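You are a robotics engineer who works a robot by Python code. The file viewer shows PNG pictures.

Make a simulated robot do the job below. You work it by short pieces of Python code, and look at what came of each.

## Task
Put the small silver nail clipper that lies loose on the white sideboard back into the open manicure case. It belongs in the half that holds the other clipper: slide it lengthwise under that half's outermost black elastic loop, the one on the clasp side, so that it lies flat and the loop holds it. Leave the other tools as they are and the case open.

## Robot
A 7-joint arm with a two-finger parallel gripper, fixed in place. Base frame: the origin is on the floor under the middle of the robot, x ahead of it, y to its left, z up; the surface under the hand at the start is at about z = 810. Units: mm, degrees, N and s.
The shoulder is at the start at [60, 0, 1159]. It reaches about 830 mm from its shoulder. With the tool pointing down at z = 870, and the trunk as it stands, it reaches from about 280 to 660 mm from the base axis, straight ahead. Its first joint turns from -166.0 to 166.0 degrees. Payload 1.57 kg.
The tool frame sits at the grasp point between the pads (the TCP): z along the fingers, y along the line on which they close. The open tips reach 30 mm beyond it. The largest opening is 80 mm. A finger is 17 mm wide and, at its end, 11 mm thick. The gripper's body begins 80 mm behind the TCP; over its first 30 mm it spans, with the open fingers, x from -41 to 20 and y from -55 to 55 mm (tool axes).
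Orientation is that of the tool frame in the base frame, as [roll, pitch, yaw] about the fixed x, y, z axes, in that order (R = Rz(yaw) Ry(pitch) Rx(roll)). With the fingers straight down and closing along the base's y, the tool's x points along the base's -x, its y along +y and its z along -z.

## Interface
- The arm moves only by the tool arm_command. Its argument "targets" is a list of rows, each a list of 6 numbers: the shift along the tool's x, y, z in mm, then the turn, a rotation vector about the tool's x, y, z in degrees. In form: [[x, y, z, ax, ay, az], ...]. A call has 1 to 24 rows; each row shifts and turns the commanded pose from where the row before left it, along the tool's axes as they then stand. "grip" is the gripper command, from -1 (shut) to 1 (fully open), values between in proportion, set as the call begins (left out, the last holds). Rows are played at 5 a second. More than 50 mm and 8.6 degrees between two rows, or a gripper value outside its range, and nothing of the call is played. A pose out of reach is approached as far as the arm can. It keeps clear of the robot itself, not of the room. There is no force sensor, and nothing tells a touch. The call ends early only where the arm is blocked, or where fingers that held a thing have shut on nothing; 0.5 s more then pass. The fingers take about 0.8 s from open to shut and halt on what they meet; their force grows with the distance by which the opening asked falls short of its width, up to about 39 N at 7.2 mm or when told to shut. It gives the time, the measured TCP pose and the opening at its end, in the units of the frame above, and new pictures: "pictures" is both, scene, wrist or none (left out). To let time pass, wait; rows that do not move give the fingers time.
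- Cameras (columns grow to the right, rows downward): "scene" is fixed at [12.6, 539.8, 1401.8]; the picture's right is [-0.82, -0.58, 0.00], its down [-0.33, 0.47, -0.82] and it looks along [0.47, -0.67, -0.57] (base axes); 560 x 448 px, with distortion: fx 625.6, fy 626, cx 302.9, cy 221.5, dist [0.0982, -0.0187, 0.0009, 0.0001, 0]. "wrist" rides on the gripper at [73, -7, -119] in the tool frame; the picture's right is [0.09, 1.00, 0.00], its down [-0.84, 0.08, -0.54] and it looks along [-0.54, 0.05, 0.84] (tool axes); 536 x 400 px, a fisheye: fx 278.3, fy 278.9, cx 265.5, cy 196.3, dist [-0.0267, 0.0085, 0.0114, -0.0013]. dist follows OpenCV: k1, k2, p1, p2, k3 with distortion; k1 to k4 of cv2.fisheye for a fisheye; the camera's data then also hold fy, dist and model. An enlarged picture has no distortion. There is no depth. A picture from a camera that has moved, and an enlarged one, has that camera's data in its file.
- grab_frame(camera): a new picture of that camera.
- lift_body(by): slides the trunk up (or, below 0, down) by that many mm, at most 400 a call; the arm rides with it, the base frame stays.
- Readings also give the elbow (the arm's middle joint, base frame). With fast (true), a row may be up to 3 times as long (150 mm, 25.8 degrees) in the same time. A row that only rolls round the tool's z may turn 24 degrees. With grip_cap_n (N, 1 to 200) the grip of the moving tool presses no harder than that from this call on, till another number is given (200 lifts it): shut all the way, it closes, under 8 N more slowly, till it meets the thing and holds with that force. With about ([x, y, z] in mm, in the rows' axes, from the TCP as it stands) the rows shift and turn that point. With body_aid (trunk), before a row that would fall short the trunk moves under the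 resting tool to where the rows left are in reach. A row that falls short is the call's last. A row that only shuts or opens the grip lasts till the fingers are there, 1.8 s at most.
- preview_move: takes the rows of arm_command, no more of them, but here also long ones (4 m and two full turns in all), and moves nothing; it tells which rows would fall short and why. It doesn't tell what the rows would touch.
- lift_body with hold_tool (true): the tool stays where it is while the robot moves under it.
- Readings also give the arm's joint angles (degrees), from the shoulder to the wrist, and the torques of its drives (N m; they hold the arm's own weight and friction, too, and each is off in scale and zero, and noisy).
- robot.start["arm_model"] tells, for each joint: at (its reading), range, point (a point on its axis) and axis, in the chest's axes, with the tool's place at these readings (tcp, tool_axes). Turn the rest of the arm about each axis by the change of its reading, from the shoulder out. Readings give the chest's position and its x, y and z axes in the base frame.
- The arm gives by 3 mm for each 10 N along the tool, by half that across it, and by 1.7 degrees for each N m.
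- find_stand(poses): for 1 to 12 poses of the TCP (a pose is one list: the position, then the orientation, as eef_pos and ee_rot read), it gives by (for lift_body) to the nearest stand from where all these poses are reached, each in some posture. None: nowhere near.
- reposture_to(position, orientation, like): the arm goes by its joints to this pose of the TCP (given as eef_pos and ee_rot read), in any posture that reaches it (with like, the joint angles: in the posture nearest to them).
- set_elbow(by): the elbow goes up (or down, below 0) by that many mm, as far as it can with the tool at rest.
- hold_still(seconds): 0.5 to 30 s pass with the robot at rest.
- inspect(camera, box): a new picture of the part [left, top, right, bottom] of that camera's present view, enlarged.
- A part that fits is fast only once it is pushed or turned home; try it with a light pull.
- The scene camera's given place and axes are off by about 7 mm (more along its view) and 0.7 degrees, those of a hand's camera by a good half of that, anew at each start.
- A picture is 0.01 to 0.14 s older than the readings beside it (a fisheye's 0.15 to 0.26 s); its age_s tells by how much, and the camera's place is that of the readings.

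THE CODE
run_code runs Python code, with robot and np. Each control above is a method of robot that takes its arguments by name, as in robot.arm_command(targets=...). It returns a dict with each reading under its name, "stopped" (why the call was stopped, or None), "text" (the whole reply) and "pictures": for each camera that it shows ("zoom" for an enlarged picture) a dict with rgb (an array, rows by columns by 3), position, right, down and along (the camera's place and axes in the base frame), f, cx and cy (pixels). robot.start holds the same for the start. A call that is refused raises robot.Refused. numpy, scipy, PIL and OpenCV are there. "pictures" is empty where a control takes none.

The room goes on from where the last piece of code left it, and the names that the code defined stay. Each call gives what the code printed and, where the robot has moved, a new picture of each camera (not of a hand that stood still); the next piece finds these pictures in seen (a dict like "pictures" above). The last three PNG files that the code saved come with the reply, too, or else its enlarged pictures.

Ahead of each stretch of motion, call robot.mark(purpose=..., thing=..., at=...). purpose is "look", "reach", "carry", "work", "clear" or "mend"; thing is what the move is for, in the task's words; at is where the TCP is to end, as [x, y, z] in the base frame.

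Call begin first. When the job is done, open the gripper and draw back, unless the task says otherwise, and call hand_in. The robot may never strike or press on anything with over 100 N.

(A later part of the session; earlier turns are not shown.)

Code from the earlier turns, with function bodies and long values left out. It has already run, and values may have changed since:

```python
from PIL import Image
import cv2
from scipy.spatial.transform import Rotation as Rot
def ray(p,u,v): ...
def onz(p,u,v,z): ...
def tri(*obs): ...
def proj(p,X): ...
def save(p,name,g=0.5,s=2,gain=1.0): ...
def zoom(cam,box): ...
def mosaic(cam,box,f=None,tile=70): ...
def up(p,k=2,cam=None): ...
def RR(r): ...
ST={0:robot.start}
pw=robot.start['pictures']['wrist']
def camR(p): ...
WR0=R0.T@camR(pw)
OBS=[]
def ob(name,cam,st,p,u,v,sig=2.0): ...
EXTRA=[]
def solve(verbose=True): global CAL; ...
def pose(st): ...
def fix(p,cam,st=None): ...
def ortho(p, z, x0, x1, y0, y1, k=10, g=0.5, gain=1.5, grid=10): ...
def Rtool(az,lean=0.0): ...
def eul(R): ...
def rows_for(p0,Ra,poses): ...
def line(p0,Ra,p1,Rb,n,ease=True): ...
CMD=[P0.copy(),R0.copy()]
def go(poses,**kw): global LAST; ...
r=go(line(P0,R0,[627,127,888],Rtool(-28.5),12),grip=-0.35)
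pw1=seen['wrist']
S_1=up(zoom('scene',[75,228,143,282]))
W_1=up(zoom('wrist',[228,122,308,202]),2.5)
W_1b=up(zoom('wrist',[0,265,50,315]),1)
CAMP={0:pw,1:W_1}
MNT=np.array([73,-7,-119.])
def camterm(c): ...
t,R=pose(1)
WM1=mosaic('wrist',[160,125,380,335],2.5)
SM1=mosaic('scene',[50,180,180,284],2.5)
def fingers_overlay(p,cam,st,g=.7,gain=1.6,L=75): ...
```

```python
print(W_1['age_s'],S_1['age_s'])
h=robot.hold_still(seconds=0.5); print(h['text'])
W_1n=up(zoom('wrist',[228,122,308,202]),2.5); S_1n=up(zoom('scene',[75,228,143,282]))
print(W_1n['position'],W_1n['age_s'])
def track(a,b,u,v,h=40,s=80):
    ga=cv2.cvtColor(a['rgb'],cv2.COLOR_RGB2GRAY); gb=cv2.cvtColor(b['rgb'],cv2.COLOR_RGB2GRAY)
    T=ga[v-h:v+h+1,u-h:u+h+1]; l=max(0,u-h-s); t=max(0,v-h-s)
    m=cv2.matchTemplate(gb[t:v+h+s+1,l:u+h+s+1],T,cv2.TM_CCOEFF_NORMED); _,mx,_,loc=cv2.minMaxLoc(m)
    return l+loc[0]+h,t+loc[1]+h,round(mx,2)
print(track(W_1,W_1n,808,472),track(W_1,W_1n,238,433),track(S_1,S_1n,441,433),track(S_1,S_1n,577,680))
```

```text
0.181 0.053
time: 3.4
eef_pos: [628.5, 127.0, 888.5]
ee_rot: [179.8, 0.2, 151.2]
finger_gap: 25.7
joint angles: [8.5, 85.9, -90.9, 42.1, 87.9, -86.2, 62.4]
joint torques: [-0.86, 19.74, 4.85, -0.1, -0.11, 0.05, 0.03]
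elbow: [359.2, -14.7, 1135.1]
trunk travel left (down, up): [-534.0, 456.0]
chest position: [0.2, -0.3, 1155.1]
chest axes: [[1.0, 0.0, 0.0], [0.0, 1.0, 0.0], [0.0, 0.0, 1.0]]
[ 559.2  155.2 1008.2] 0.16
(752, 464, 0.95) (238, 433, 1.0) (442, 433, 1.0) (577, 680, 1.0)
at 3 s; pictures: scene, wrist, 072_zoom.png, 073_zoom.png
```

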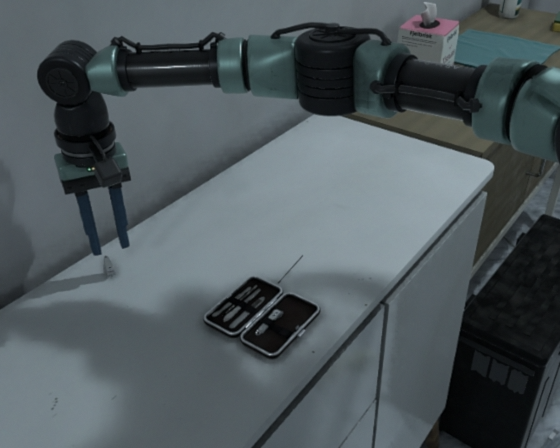

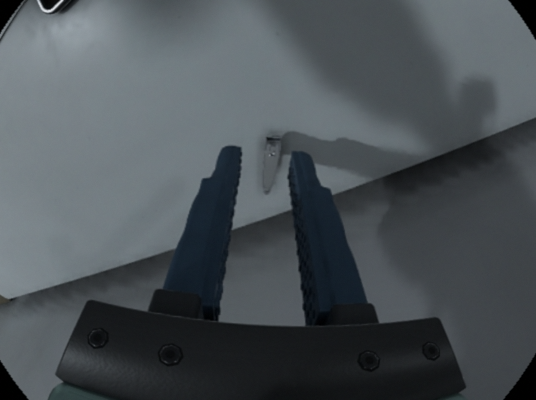

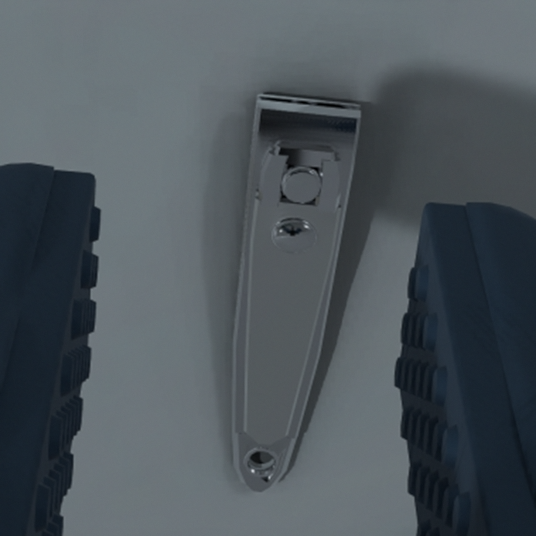

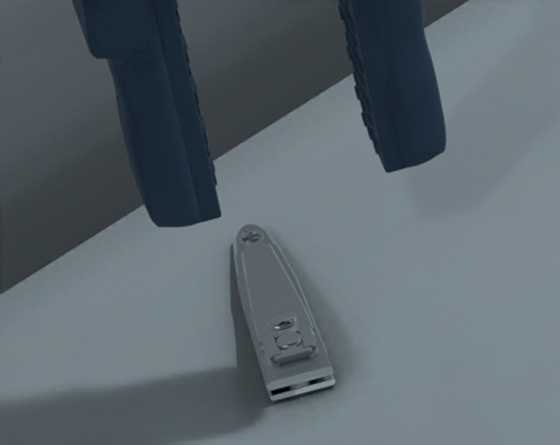

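```python
ST[1]=h; CAMP[1]=W_1n
OBS[:]=[o for o in OBS if not(o[1]=='wrist' and o[2]==1 and o[0][0]!='F')]
for n,b in [('spin',(808,472)),('sdim',(791,594)),('shole',(697,1162)),('stip',(692,1234)),('sjA',(957,269)),('sjB',(703,241)),('suA',(959,294)),('suB',(701,266))]:
    u,v,m=track(W_1,W_1n,*b); print(n,u-b[0],v-b[1],m); ob(n,'wrist',1,W_1n,u,v,4)
W_1c=up(zoom('wrist',[0,265,50,315]),1); u,v,m=track(W_1b,W_1c,170,286,30,60); print(u,v,m); ob('spot2','wrist',1,W_1c,u,v,2)
solve()
t,R=pose(1); print(t,eul(R))
for n in ['sjA','sjB','suA','suB','spin','sdim','shole','stip']: print(n,R.T@(CAL['P'][n]-t))
Image.fromarray(fingers_overlay(W_1n,'wrist',1)).save('a.png')
Image.fromarray(ortho(fix(W_1n,'wrist',1),813,620,685,95,145,k=16,g=.8,gain=2,grid=5)).save('b.png')
```

```text
spin -56 -8 0.95
sdim -54 -7 0.98
shole -45 -6 0.98
stip -45 -6 0.99
sjA -56 -10 0.89
sjB -58 -8 0.98
suA -56 -10 0.96
suB -58 -8 0.99
171 293 1.0
cost 14.045594893985564 scene [2.02 6.3  1.2 ] [ 0.35  0.33 -0.11] wrist [ 0.74 -1.74 13.29] [ 0.17 -0.1   0.16] fing [ 8.25 29.9   1.6  -0.02]
st 0 [ 0.39 -0.09  1.13] [ 0.01 -0.02 -0.05]
st 1 [-1.12 -0.21  0.42] [0.02 0.02 0.01]
ball [447.3   33.94 813.48] [0.71 0.62 0.93]
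bdim [388.11  69.27 819.23] [0.76 0.67 0.93]
bhole [388.02 103.28 814.64] [0.77 0.69 0.93]
bpin [388.26  62.66 819.72] [0.76 0.67 0.92]
cur [446.41 105.6  813.95] [0.73 0.65 0.92]
f1 [427.37  52.31 813.49] [0.74 0.64 0.93]
f2 [421.6   52.   813.22] [0.73 0.64 0.93]
f3 [426.95  82.78 813.58] [0.73 0.65 0.92]
f4 [421.29  82.42 813.2 ] [0.74 0.66 0.93]
h1 [403.45  43.51 819.82] [0.74 0.65 0.92]
h2 [402.6  110.07 820.23] [0.76 0.68 0.92]
sdim [643.69 124.85 816.51] [0.75 0.62 0.94]
shole [671.59 108.75 812.38] [0.9  0.67 1.13]
sjA [634.75 136.43 810.94] [0.77 0.63 1.  ]
sjB [629.35 126.69 810.61] [0.76 0.63 1.  ]
spin [638.56 127.74 816.83] [0.74 0.62 0.93]
spoon [428.6    4.68 810.11] [0.73 0.64 0.93]
spot [314.21  85.34 809.32] [0.86 0.77 0.94]
spot2 [ 688.87 -438.87  809.32] [1.48 1.84 0.95]
stip [675.43 106.6  811.9 ] [0.93 0.69 1.15]
suA [634.44 136.51 814.76] [0.77 0.63 1.  ]
suB [628.99 126.8  814.6 ] [0.76 0.62 0.99]
wood [ 722.71 -568.43  783.29] [3.43 4.89 3.28]
[627.38 126.79 888.92] [np.float64(179.7950712582143), np.float64(0.1775521523676054), np.float64(151.21204973744258)]
sjA [-1.58 11.71 78.03]
sjB [-1.53  0.58 78.32]
suA [-1.28 11.65 74.21]
suB [-1.18  0.51 74.33]
spin [-9.12  5.96 72.14]
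sdim [-15.01   5.89  72.48]
shole [-47.2    5.21  76.71]
stip [-51.59   5.17  77.2 ]
at 3 s; pictures: a.png, b.png
```

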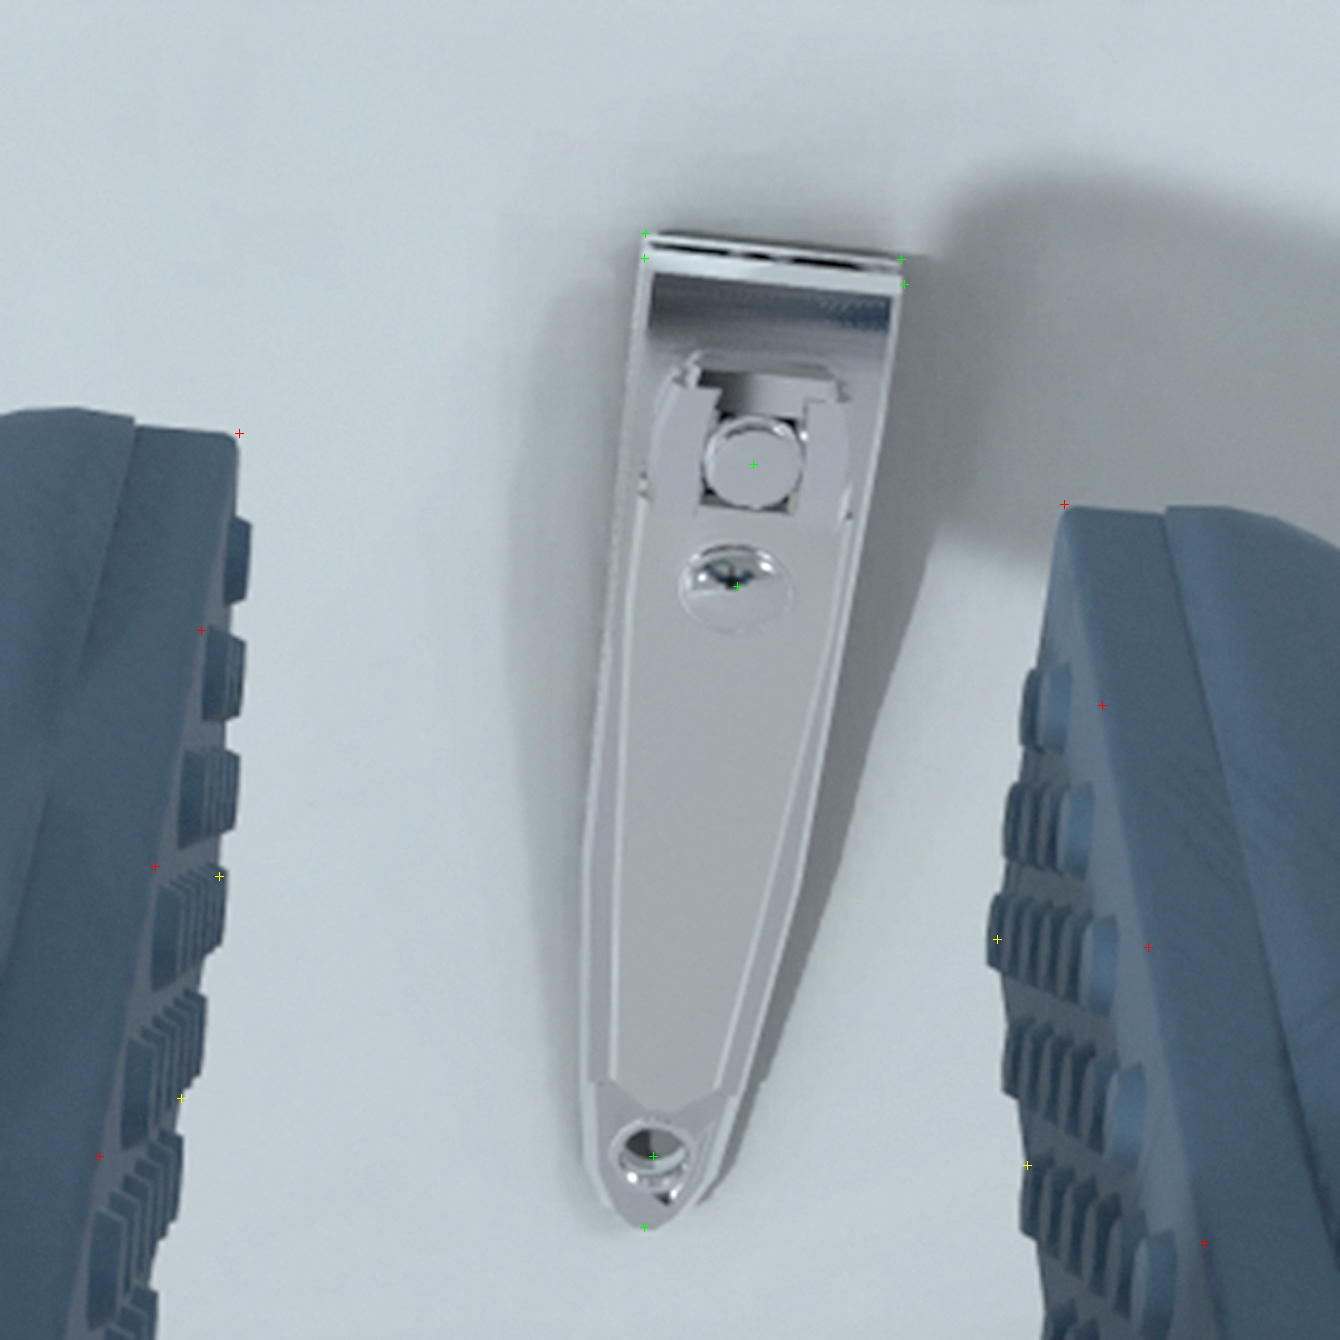

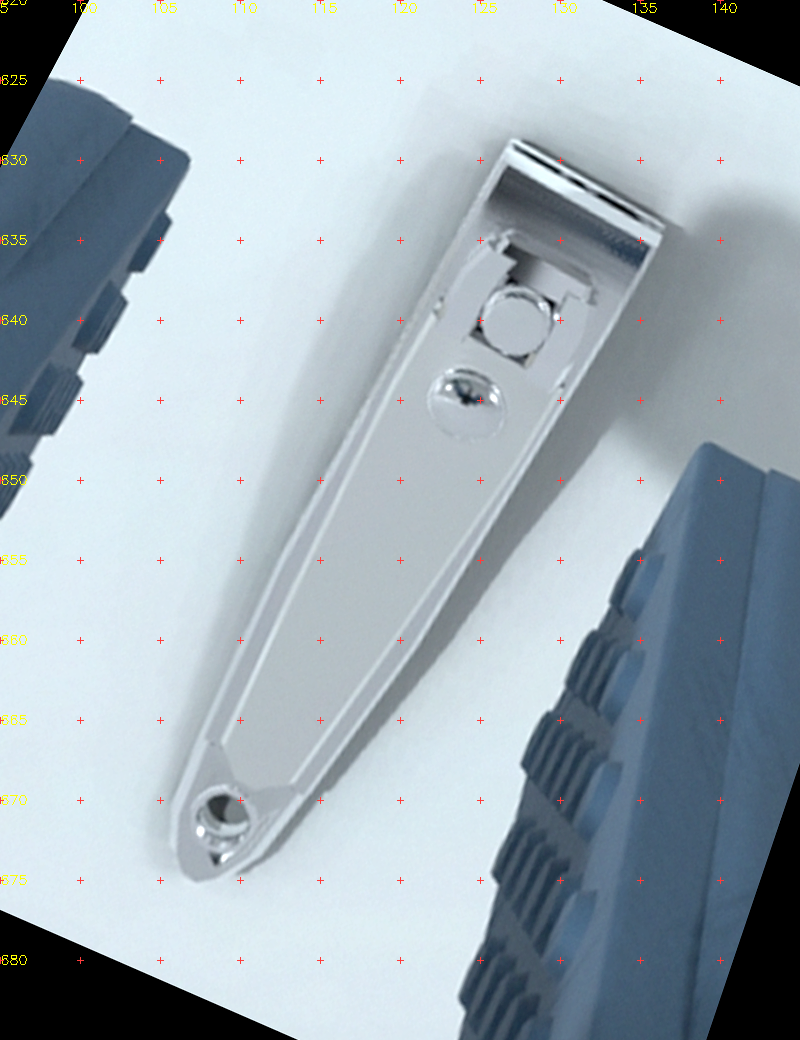

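```python
OFF=np.array([0.4,-0.15,1.0])
Rg=Rtool(-29.7); pg=np.array([635.0,129.9,840.8])-OFF
robot.mark(purpose='reach',thing='small silver nail clipper',at=[635,130,841])
path=[(pg+[-3,-1,36],Rtool(-29.2)),(pg+[-0.5,0,22],Rg),(pg+[0,0,11],Rg),(pg+[0,0,4],Rg),(pg+[0,0,1],Rg),(pg,Rg),(pg,Rg)]
r=go(path)
S_2=up(zoom('scene',[78,238,146,292])); W_2=up(zoom('wrist',[218,135,318,235]),2.5); CAMP[2]=W_2
Image.fromarray(fingers_overlay(S_2,'scene',2)).save('a.png'); Image.fromarray(fingers_overlay(W_2,'wrist',2)).save('b.png')
```

```text
station 2 stopped None
time: 4.8
eef_pos: [635.5, 129.7, 842.0]
ee_rot: [179.9, 0.0, 150.5]
finger_gap: 25.7
joint angles: [1.8, 81.2, -90.4, 28.6, 86.1, -81.9, 56.6]
joint torques: [-0.83, 19.57, 3.7, -0.11, -0.14, 0.05, 0.08]
elbow: [356.8, 23.0, 1110.9]
joints allow a turn about the tool's z of: [110.0, -230.0]
trunk travel left (down, up): [-534.0, 456.0]
chest position: [0.2, -0.3, 1155.1]
chest axes: [[1.0, 0.0, 0.0], [0.0, 1.0, 0.0], [0.0, 0.0, 1.0]]
cmd [634.6  130.05 839.8 ] err [ 0.9  -0.35  2.2 ] [ 0.09 -0.05  0.2 ]
at 5 s; pictures: scene, wrist, a.png, b.png
```

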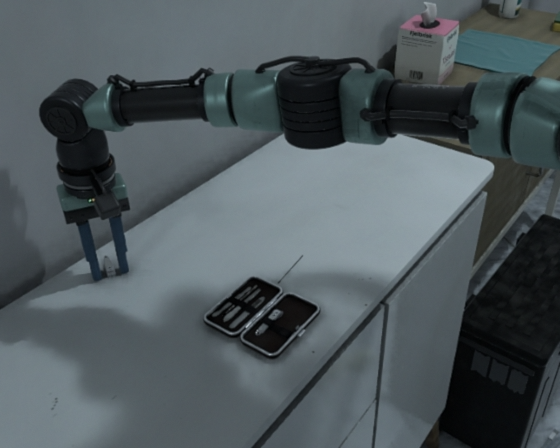

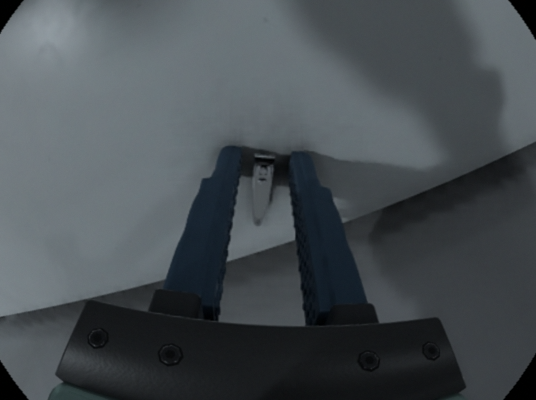

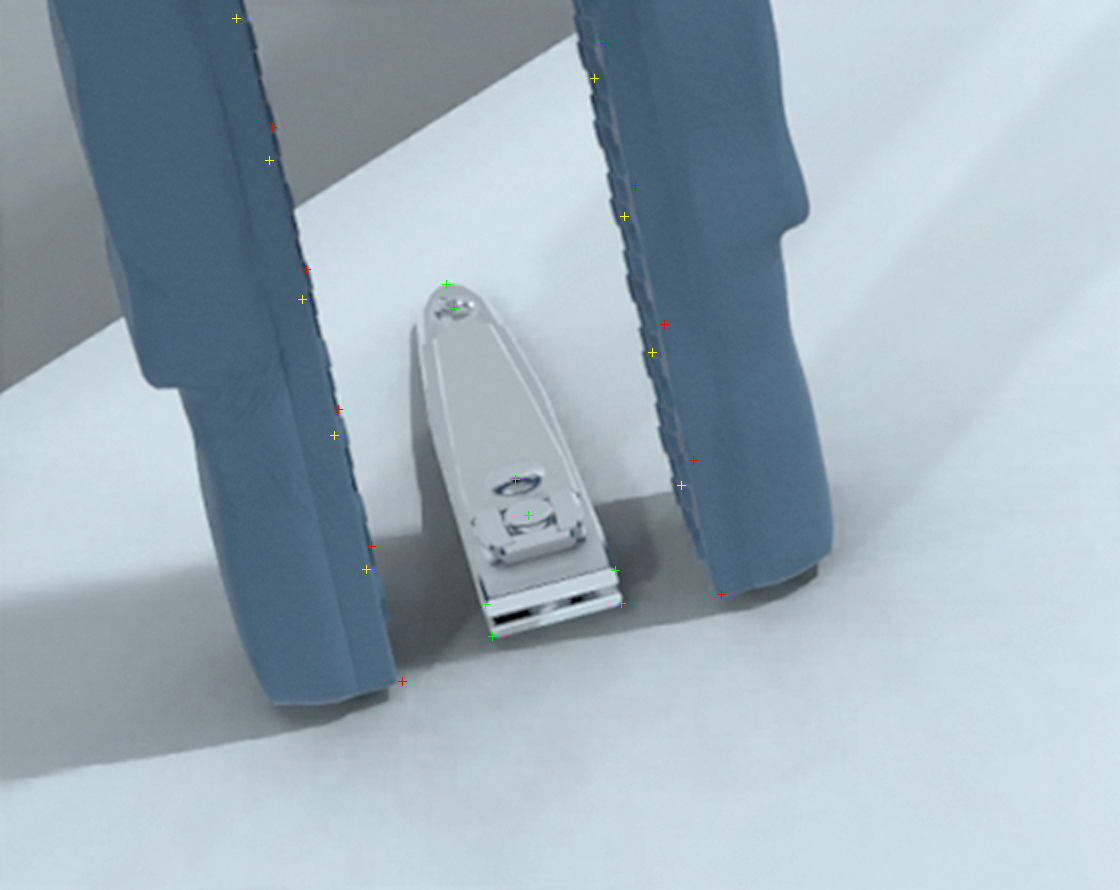

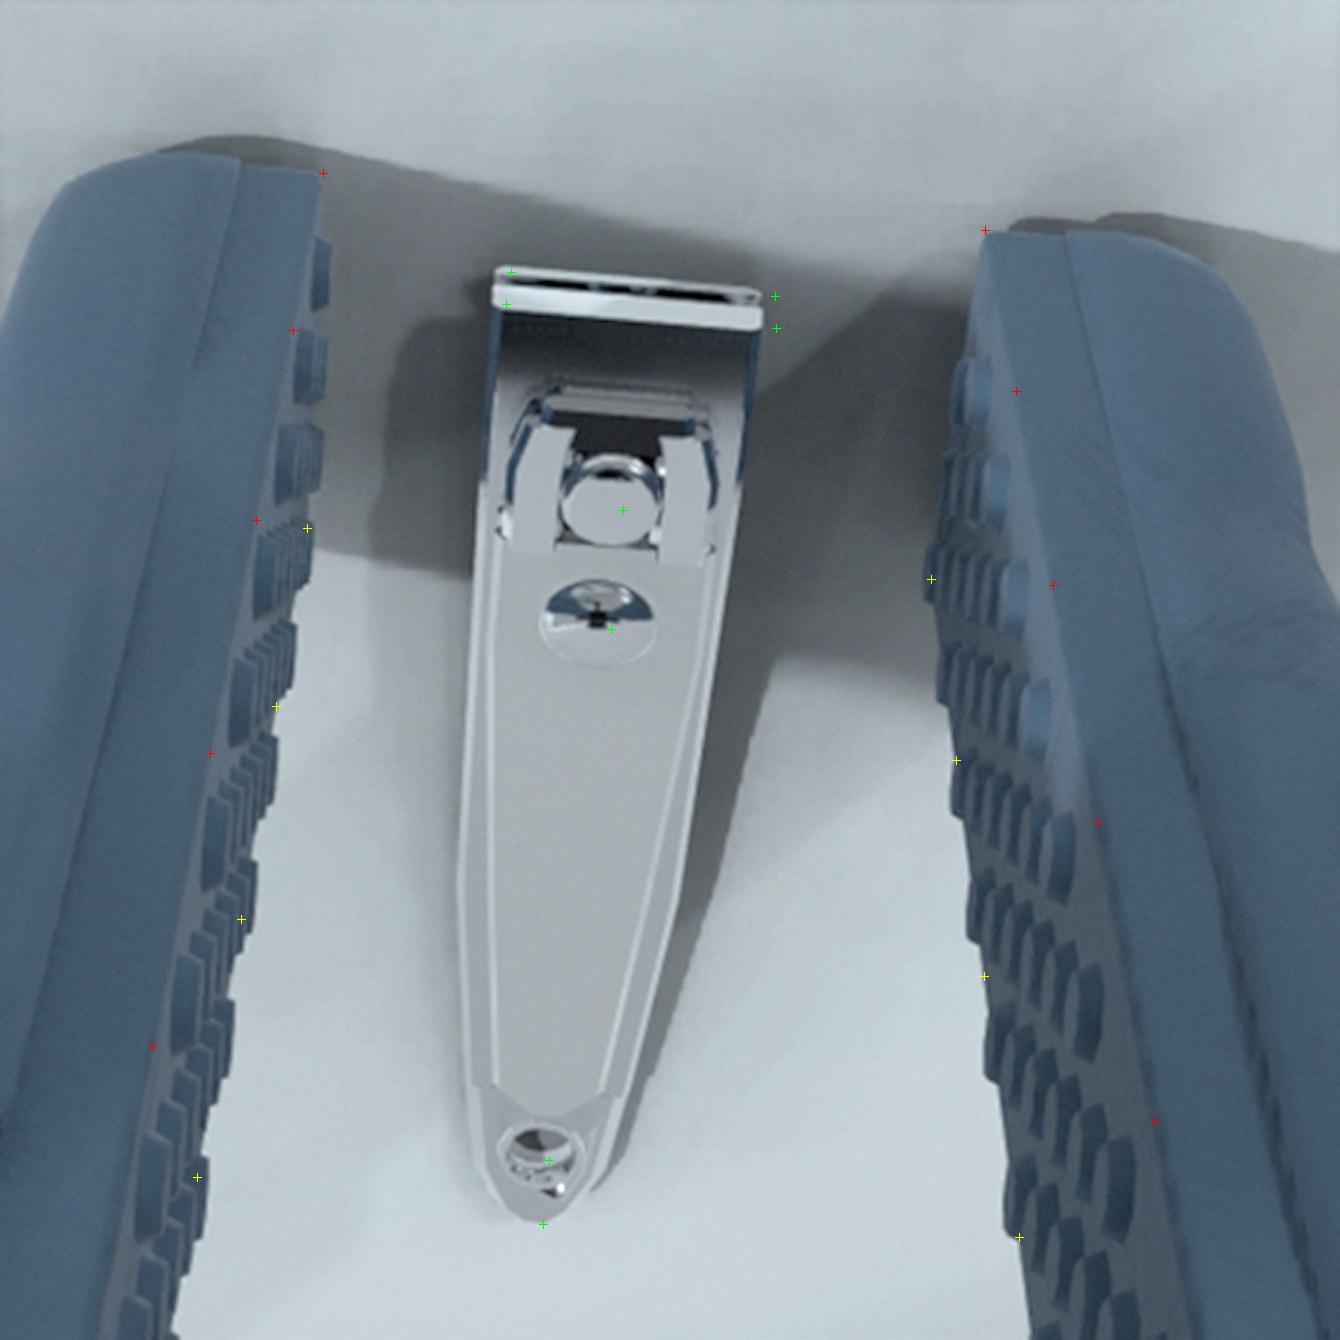

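```python
ob('F++','scene',2,S_2,396,685,3); ob('F+-','scene',2,S_2,717,596,3)
for n,b in [('spin',(609,505)),('sdim',(597,622)),('shole',(541,1156)),('stip',(536,1221)),('sjA',(761,290)),('sjB',(496,265)),('suA',(763,322)),('suB',(492,297))]:
    ob(n,'wrist',2,W_2,*b,4)
solve()
t,R=pose(2); print(t,eul(R),t-CMD[0])
for n in ['sjA','sjB','suA','suB','spin','sdim','shole','stip']: print(n,R.T@(CAL['P'][n]-t))
```

```text
cost 16.284698842031112 scene [2.06 6.44 1.37] [ 0.33  0.34 -0.11] wrist [ 0.79 -1.64 13.13] [ 0.19 -0.07  0.16] fing [ 8.26 29.9   1.68 -0.02]
st 0 [ 0.32 -0.02  1.1 ] [ 0.02 -0.02 -0.04]
st 1 [-1.46 -0.17  0.4 ] [0.01 0.04 0.03]
st 2 [ 0.21  0.35 -0.34] [-0.02 -0.02 -0.02]
ball [447.04  34.   813.59] [0.64 0.56 0.84]
bdim [387.84  69.32 819.37] [0.68 0.61 0.84]
bhole [387.74 103.32 814.78] [0.69 0.62 0.84]
bpin [388.    62.71 819.86] [0.68 0.61 0.84]
cur [446.12 105.64 814.06] [0.65 0.56 0.82]
f1 [427.1   52.36 813.62] [0.66 0.58 0.84]
f2 [421.33  52.05 813.34] [0.65 0.58 0.84]
f3 [426.67  82.82 813.7 ] [0.65 0.57 0.83]
f4 [421.01  82.47 813.32] [0.66 0.58 0.83]
h1 [403.19  43.56 819.95] [0.66 0.59 0.84]
h2 [402.32 110.11 820.36] [0.68 0.6  0.83]
sdim [643.25 124.9  816.58] [0.58 0.47 0.8 ]
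shole [671.17 108.89 812.45] [0.75 0.54 1.01]
sjA [634.33 136.47 811.02] [0.59 0.47 0.86]
sjB [628.89 126.75 810.71] [0.58 0.47 0.87]
spin [638.15 127.78 816.89] [0.57 0.46 0.79]
spoon [428.35   4.74 810.26] [0.65 0.59 0.84]
spot [313.95  85.38 809.5 ] [0.77 0.7  0.85]
spot2 [ 688.6  -438.63  809.5 ] [1.41 1.73 0.85]
stip [675.03 106.77 811.98] [0.78 0.56 1.03]
suA [634.02 136.56 814.84] [0.59 0.47 0.86]
suB [628.54 126.87 814.7 ] [0.58 0.47 0.86]
wood [ 722.47 -568.19  783.47] [3.37 4.73 3.2 ]
[635.71 130.05 841.66] [np.float64(179.90912316960464), np.float64(0.0250164686550103), np.float64(150.4808432514574)] [1.11 0.   1.86]
sjA [ 4.38  4.86 30.64]
sjB [ 4.32 -6.28 30.93]
suA [ 4.69  4.79 26.82]
suB [ 4.68 -6.35 26.95]
spin [-3.24 -0.81 24.77]
sdim [-9.09 -0.81 25.08]
shole [-41.28  -0.99  29.23]
stip [-45.68  -0.93  29.7 ]
at 5 s; pictures: none, as the robot has not moved
```

```python
p=CMD[0]+CMD[1]@np.array([0.8,-0.7,1.0])
r=go([(p,Rg)])
r=go([(p,Rg)],grip=-1,grip_cap_n=25); k=max(ST)
S_4=up(zoom('scene',[78,238,146,292])); W_4=up(zoom('wrist',[218,135,318,235]),2.5); CAMP[k]=W_4
Image.fromarray(fingers_overlay(S_4,'scene',k)).save('a.png'); Image.fromarray(fingers_overlay(W_4,'wrist',k)).save('b.png')
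```

```text
station 3 stopped None
time: 5.2
eef_pos: [633.7, 130.0, 841.4]
ee_rot: [179.9, 0.0, 150.5]
finger_gap: 25.7
joint angles: [2.4, 81.0, -90.5, 30.0, 85.9, -81.9, 57.4]
joint torques: [-0.61, 19.6, 3.67, -0.39, -0.13, 0.04, 0.08]
elbow: [359.3, 16.6, 1106.4]
joints allow a turn about the tool's z of: [110.0, -230.0]
trunk travel left (down, up): [-534.0, 456.0]
chest position: [0.2, -0.4, 1155.1]
chest axes: [[1.0, 0.0, 0.0], [0.0, 1.0, 0.0001], [0.0, -0.0001, 1.0]]
cmd [633.56 129.84 838.8 ] err [0.14 0.16 2.6 ] [ 0.09 -0.05  0.2 ]
station 4 stopped None
time: 6.9
eef_pos: [633.8, 130.0, 841.4]
ee_rot: [179.9, 0.1, 150.5]
finger_gap: 10.5
joint angles: [2.5, 81.0, -90.5, 30.0, 85.9, -81.9, 57.4]
joint torques: [-0.84, 19.99, 3.77, -0.59, -0.07, -0.03, 0.04]
elbow: [359.3, 16.6, 1106.4]
joints allow a turn about the tool's z of: [110.0, -230.0]
trunk travel left (down, up): [-534.0, 456.0]
chest position: [0.2, -0.3, 1155.1]
chest axes: [[1.0, 0.0, 0.0], [0.0, 1.0, 0.0], [0.0, 0.0, 1.0]]
cmd [633.56 129.84 838.8 ] err [0.24 0.16 2.6 ] [ 0.04 -0.14  0.2 ]
at 7 s; pictures: scene, wrist, a.png, b.png
```

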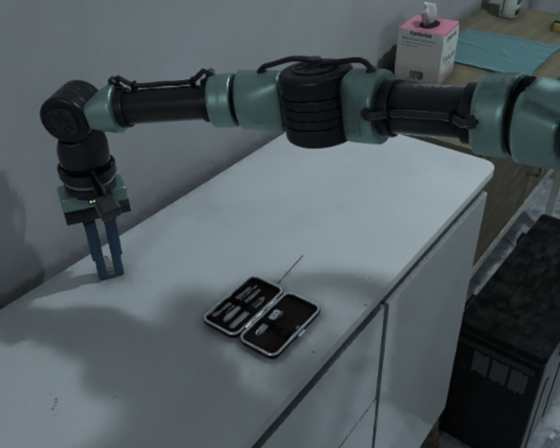

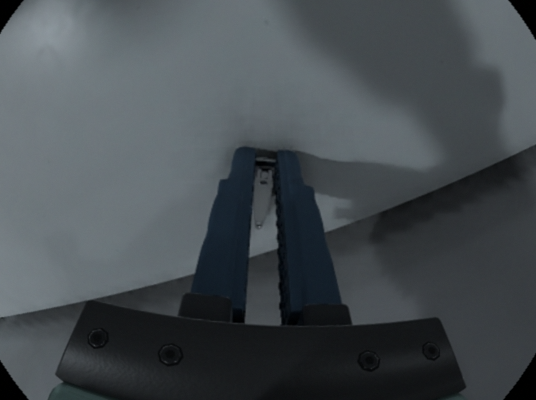

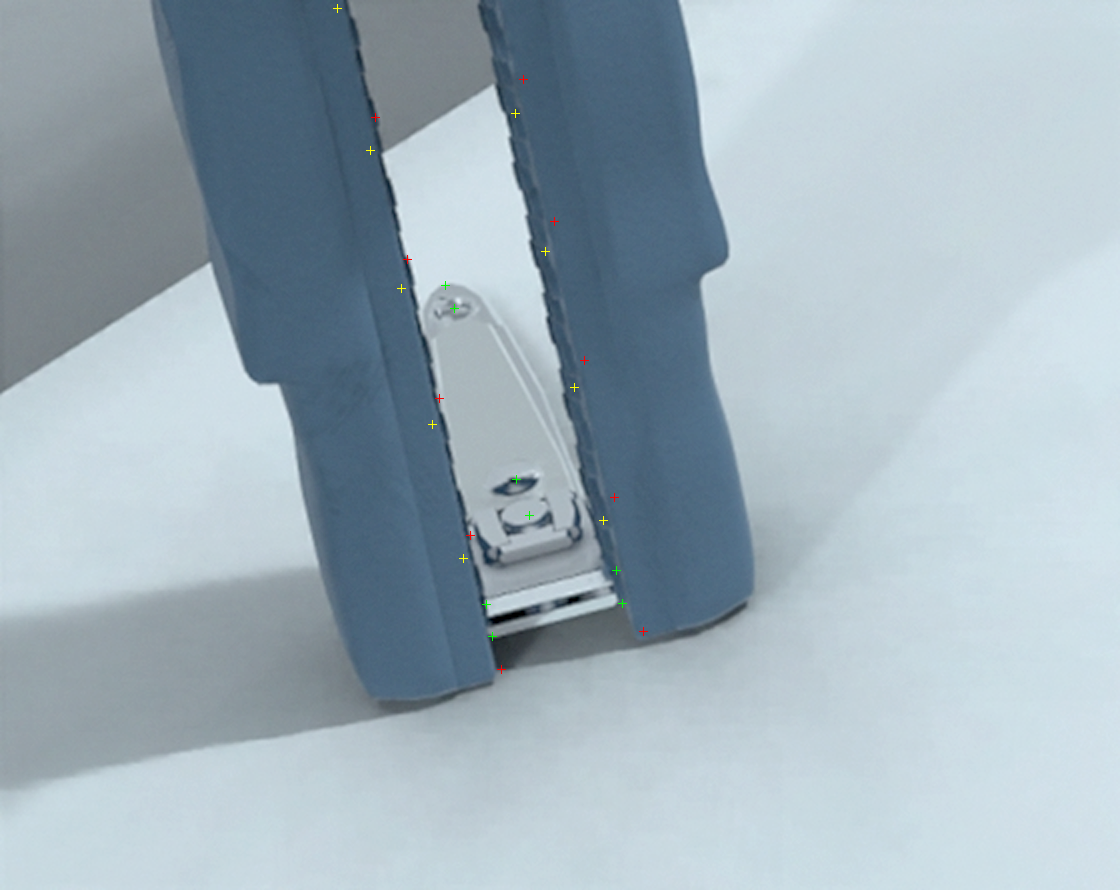

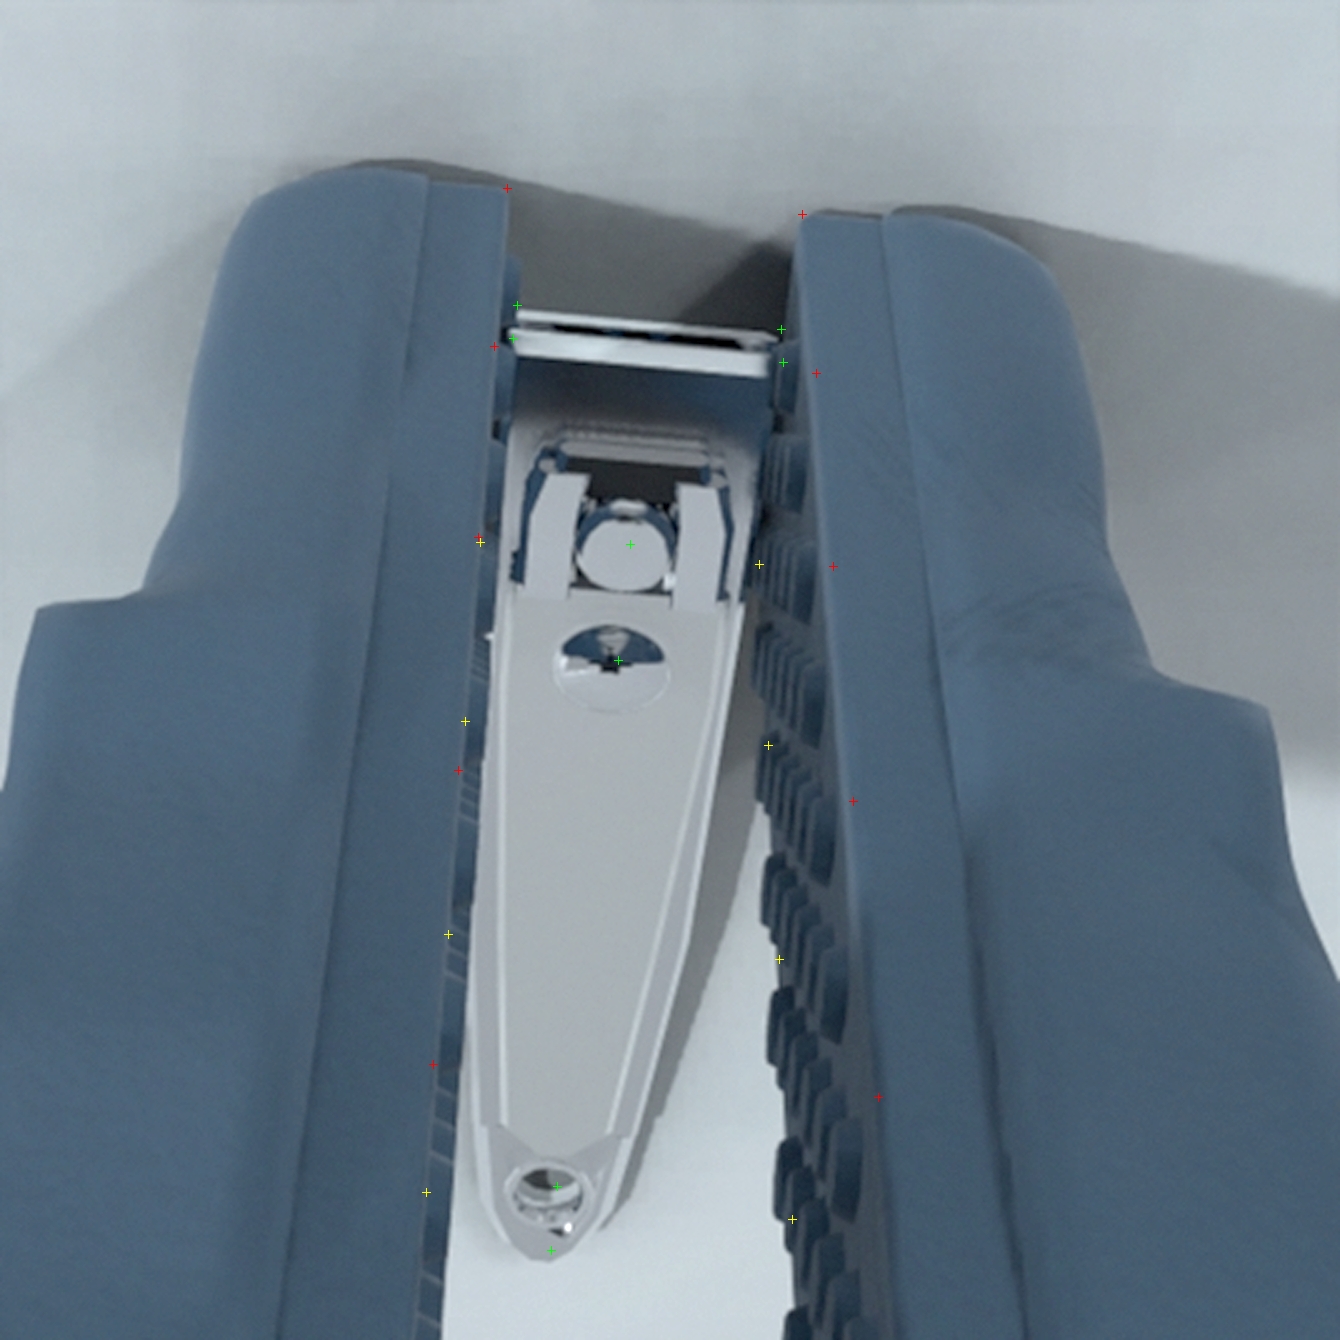

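```python
ob('F++','scene',4,S_4,496,681,3); ob('F+-','scene',4,S_4,638,641,3)
from scipy.interpolate import PchipInterpolator as PI
p0=CMD[0].copy()
ts=[0,1,3,6,12,18,21]
pts=np.array([list(p0)+[-29.7,0],list(p0+[0,0,7])+[-29.7,0],[624,127,880,-24,0],[582,108,918,-5,1],[480,48,928,42,5],[411,6,905,77,8.5],[400,1,897,82,9]])
f=PI(ts,pts); path=[(f(t)[:3],Rtool(f(t)[3],f(t)[4])) for t in range(1,22)]; path.append(path[-1])
rows=np.array(rows_for(CMD[0],CMD[1],path)); print(np.linalg.norm(rows[:,:3],axis=1).max(),np.linalg.norm(rows[:,3:],axis=1).max())
pv=robot.preview_move(targets=rows.tolist())['text']; print(pv)
if 'every row' in pv and np.linalg.norm(rows[:,3:],axis=1).max()<8.6:
    robot.mark(purpose='carry',thing='small silver nail clipper',at=[361,28,851])
    r=go(path); k=max(ST)
```

```text
22.090684421421326 8.340616449275332
every row is in reach
station 5 stopped stopped in row 9: the held thing left the tool; the commanded pose is now the measured one
time: 9.1
eef_pos: [548.4, 87.8, 925.0]
ee_rot: [179.9, -1.9, -169.1]
finger_gap: 0.1
joint angles: [28.8, 86.6, -88.9, 78.0, 87.7, -91.9, 38.5]
joint torques: [-1.43, 14.74, 6.79, -0.6, -0.18, 0.03, 0.03]
elbow: [336.9, -118.0, 1150.5]
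joints allow a turn about the tool's z of: [130.0, -210.0]
trunk travel left (down, up): [-542.0, 448.0]
chest position: [-0.2, 0.7, 1166.9]
chest axes: [[1.0, 0.0, -0.0002], [0.0, 1.0, -0.0002], [0.0002, 0.0002, 1.0]]
stopped in row 9: the held thing left the tool; the commanded pose is now the measured one
cmd [400.   1. 897.] err [148.4  86.8  28. ] [  5.56  -5.14 -71.01]
at 9 s; pictures: scene, wrist
```

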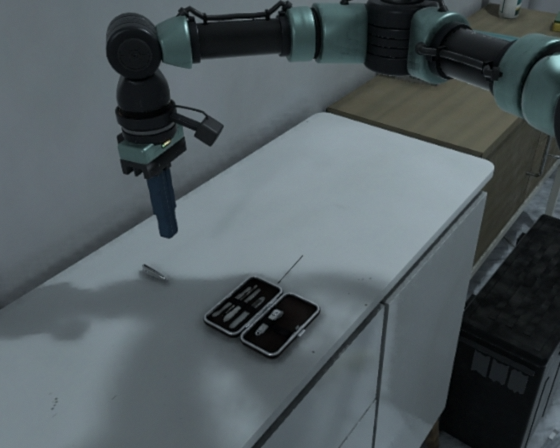

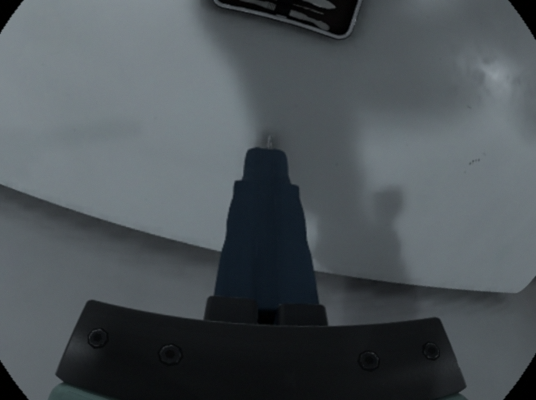

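```python
CMD[0],CMD[1]=np.array(r['eef_pos']),RR(r)
S_5=up(zoom('scene',[128,252,180,294])); save(S_5,'a.png',.8,1,1.8)
W_5=up(zoom('wrist',[240,115,300,175])); save(W_5,'b.png',.8,1,1.8)
```

```text
at 9 s; pictures: a.png, b.png
```

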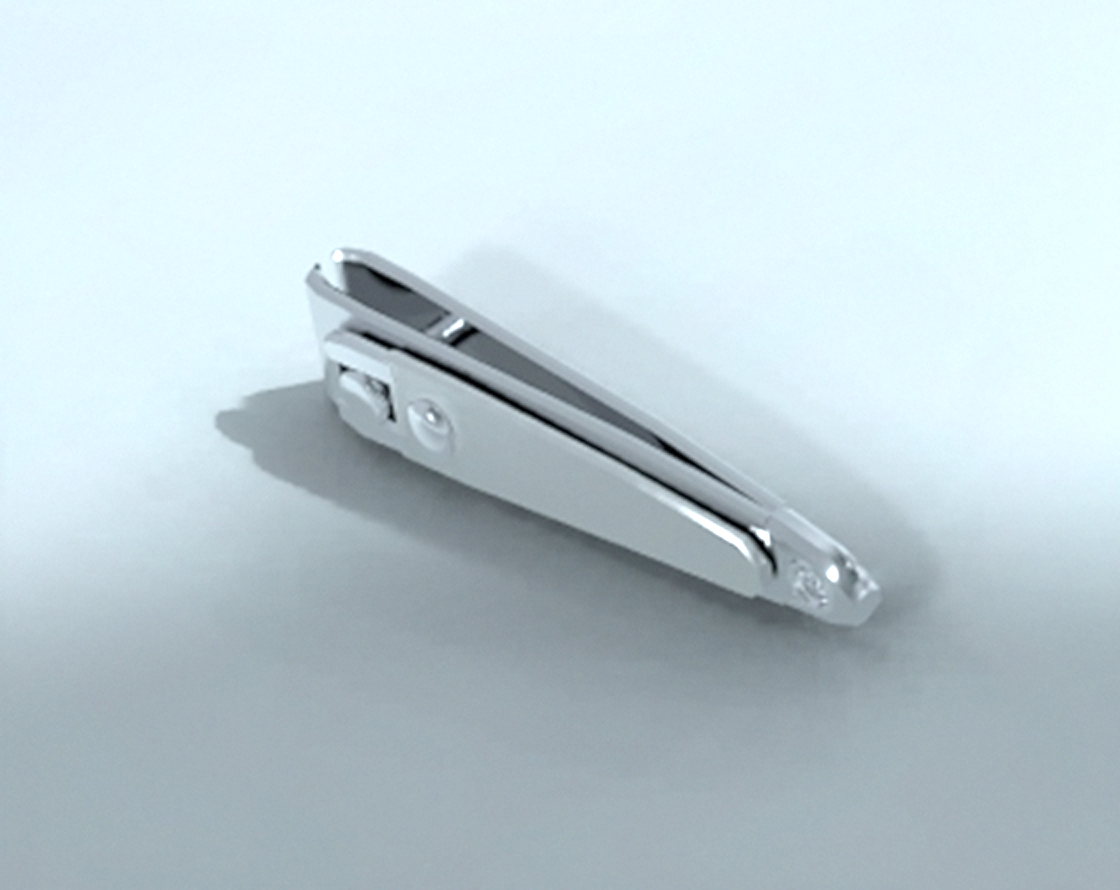

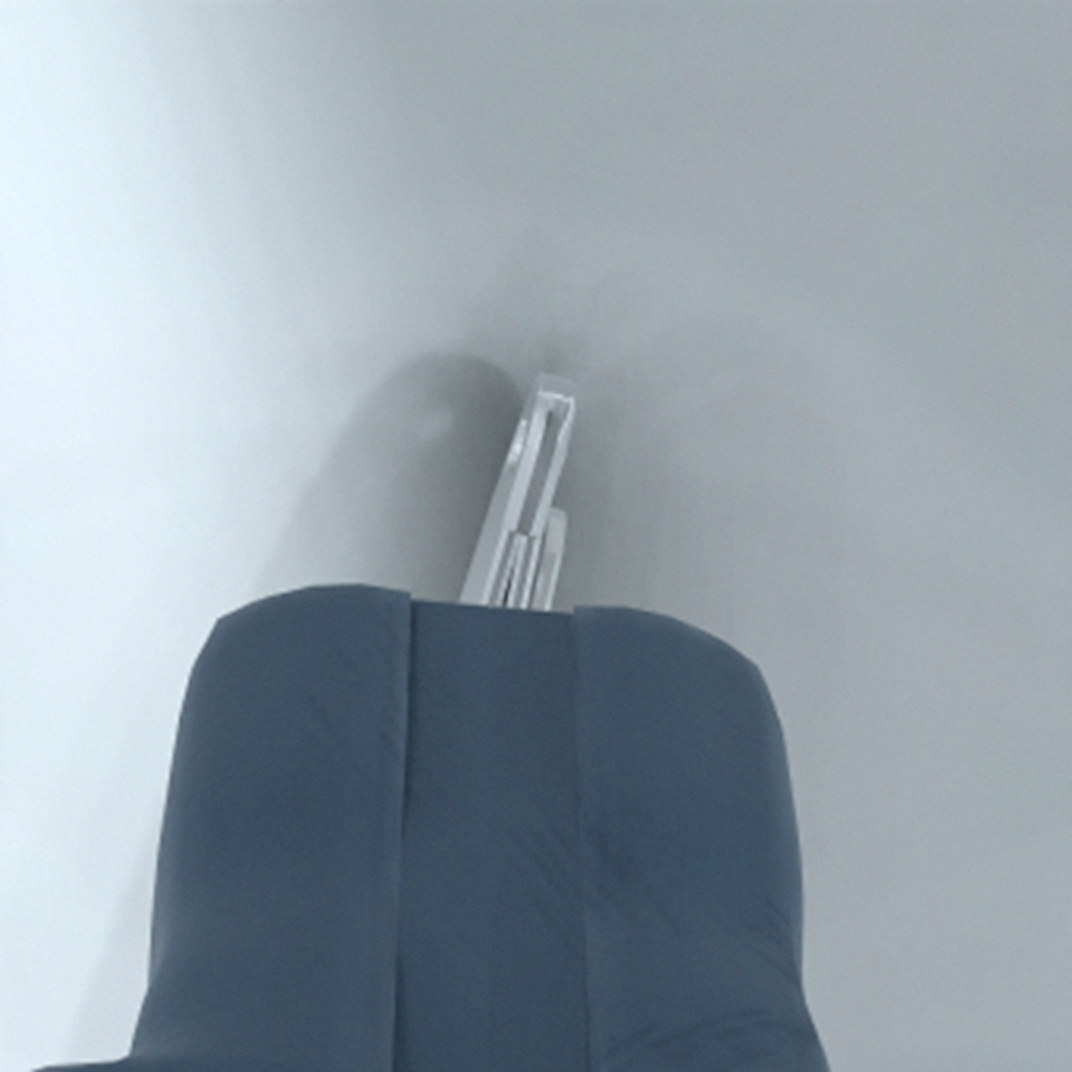

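```python
solve(False); print(pose(4)[0])
ZT=809.8
s=fix(S_5,'scene'); w=fix(W_5,'wrist',5)
print('tip',tri((s,872,605),(w,556,385)))
for n,u,v,hh in [('lower jaw',338,250,11),('upper jaw',312,270,11),('lower plate mid',600,393,10),('lower plate tail',785,502,8.3),('pin',362,398,5.4),('dimple',430,425,5.3),('hole',810,585,4.8),('tip',872,605,4.8),('lever top',395,352,9.7),('lever top2',650,490,9)]:
    print(n,onz(s,u,v,ZT+hh))
Image.fromarray(ortho(s,ZT+10.3,545,620,60,110,k=16,g=.9,gain=1.6,grid=5)).save('a.png')
```

```text
[633.23 130.61 841.24]
tip (array([555.54,  94.97, 813.71]), [0.41, 0.41])
lower jaw [604.81  94.78 820.8 ]
upper jaw [604.65  97.31 820.8 ]
lower plate mid [580.07  94.44 819.8 ]
lower plate tail [563.32  94.01 818.1 ]
pin [597.42 100.6  815.2 ]
dimple [591.64  99.85 815.1 ]
hole [559.12  96.45 814.6 ]
tip [554.27  95.52 814.6 ]
lever top [594.86  99.17 819.5 ]
lever top2 [570.91  98.89 818.8 ]
at 9 s; pictures: a.png
```

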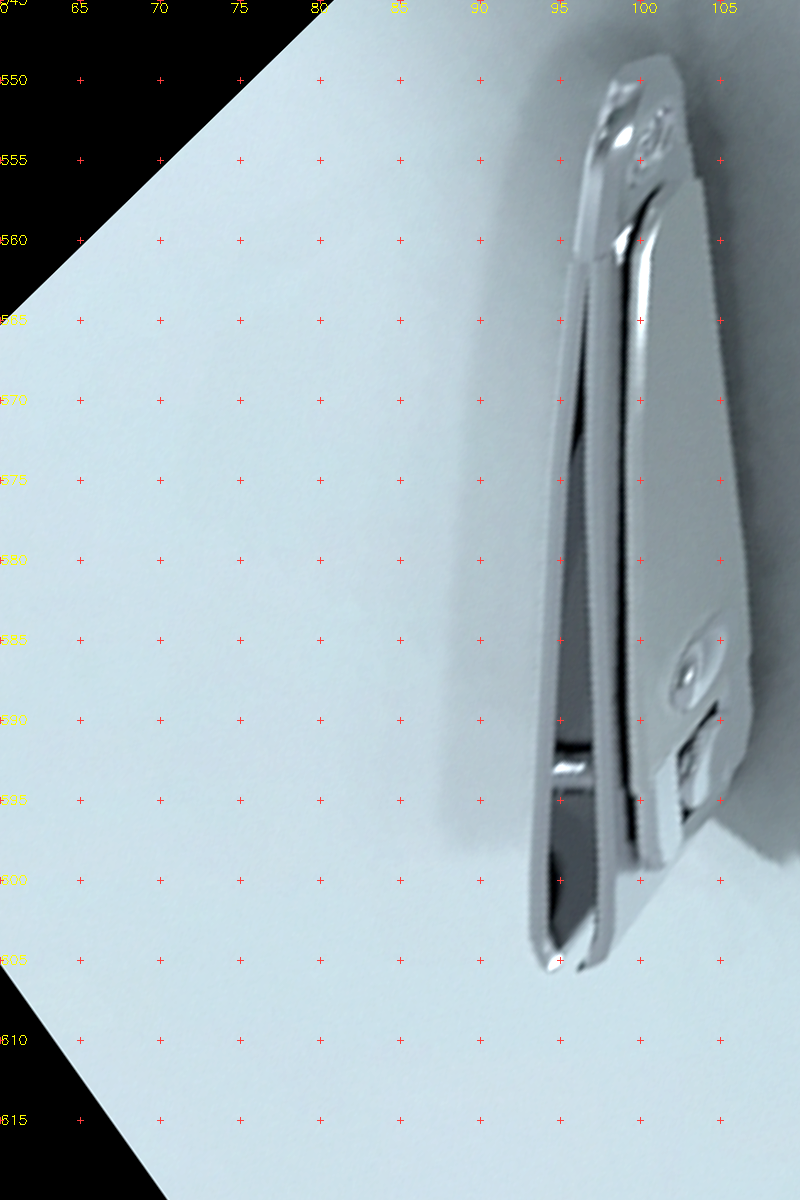

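```python
robot.mark(purpose='mend',thing='small silver nail clipper',at=[591,91,845])
Rt=Rtool(1.0); pt=np.array([591,90.7,844.5])
path=[([556,88.3,919],Rtool(9,1.5)),([572,89.4,904],Rtool(5,.8)),([586,90.4,884],Rtool(2,.2)),(pt+[0,0,20],Rt),(pt+[0,0,8],Rt),(pt+[0,0,2],Rt),(pt,Rt),(pt,Rt)]
r=go(path,grip=-0.35); k=max(ST)
def look(sbox,wbox=[218,105,318,205],g=.7,gain=1.6):
    k=max(ST); S=up(zoom('scene',sbox)); W=up(zoom('wrist',wbox),2.5); CAMP[k]=W; PIC[k]=(S,W)
    save(S,'a.png',g,1,gain); save(W,'b.png',g,1,gain); print('station',k); return S,W
PIC={}
S,W=look([120,240,190,296],[213,68,323,178])
```

```text
station 6 stopped None
time: 11.0
eef_pos: [591.2, 90.9, 845.5]
ee_rot: [-179.8, 0.1, -179.1]
finger_gap: 25.8
joint angles: [21.3, 78.9, -91.2, 61.1, 80.7, -83.7, 39.6]
joint torques: [-1.52, 17.86, 6.42, 0.34, -0.12, -0.07, 0.09]
elbow: [342.1, -78.3, 1108.8]
joints allow a turn about the tool's z of: [130.0, -210.0]
trunk travel left (down, up): [-534.0, 456.0]
chest position: [-0.9, 0.4, 1166.1]
chest axes: [[1.0, 0.0, 0.0], [0.0, 1.0, 0.0], [0.0, 0.0, 1.0]]
cmd [591.   90.7 844.5] err [0.2 0.2 1. ] [-0.2 -0.1 -0.1]
station 6
at 11 s; pictures: scene, wrist, a.png, b.png
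```

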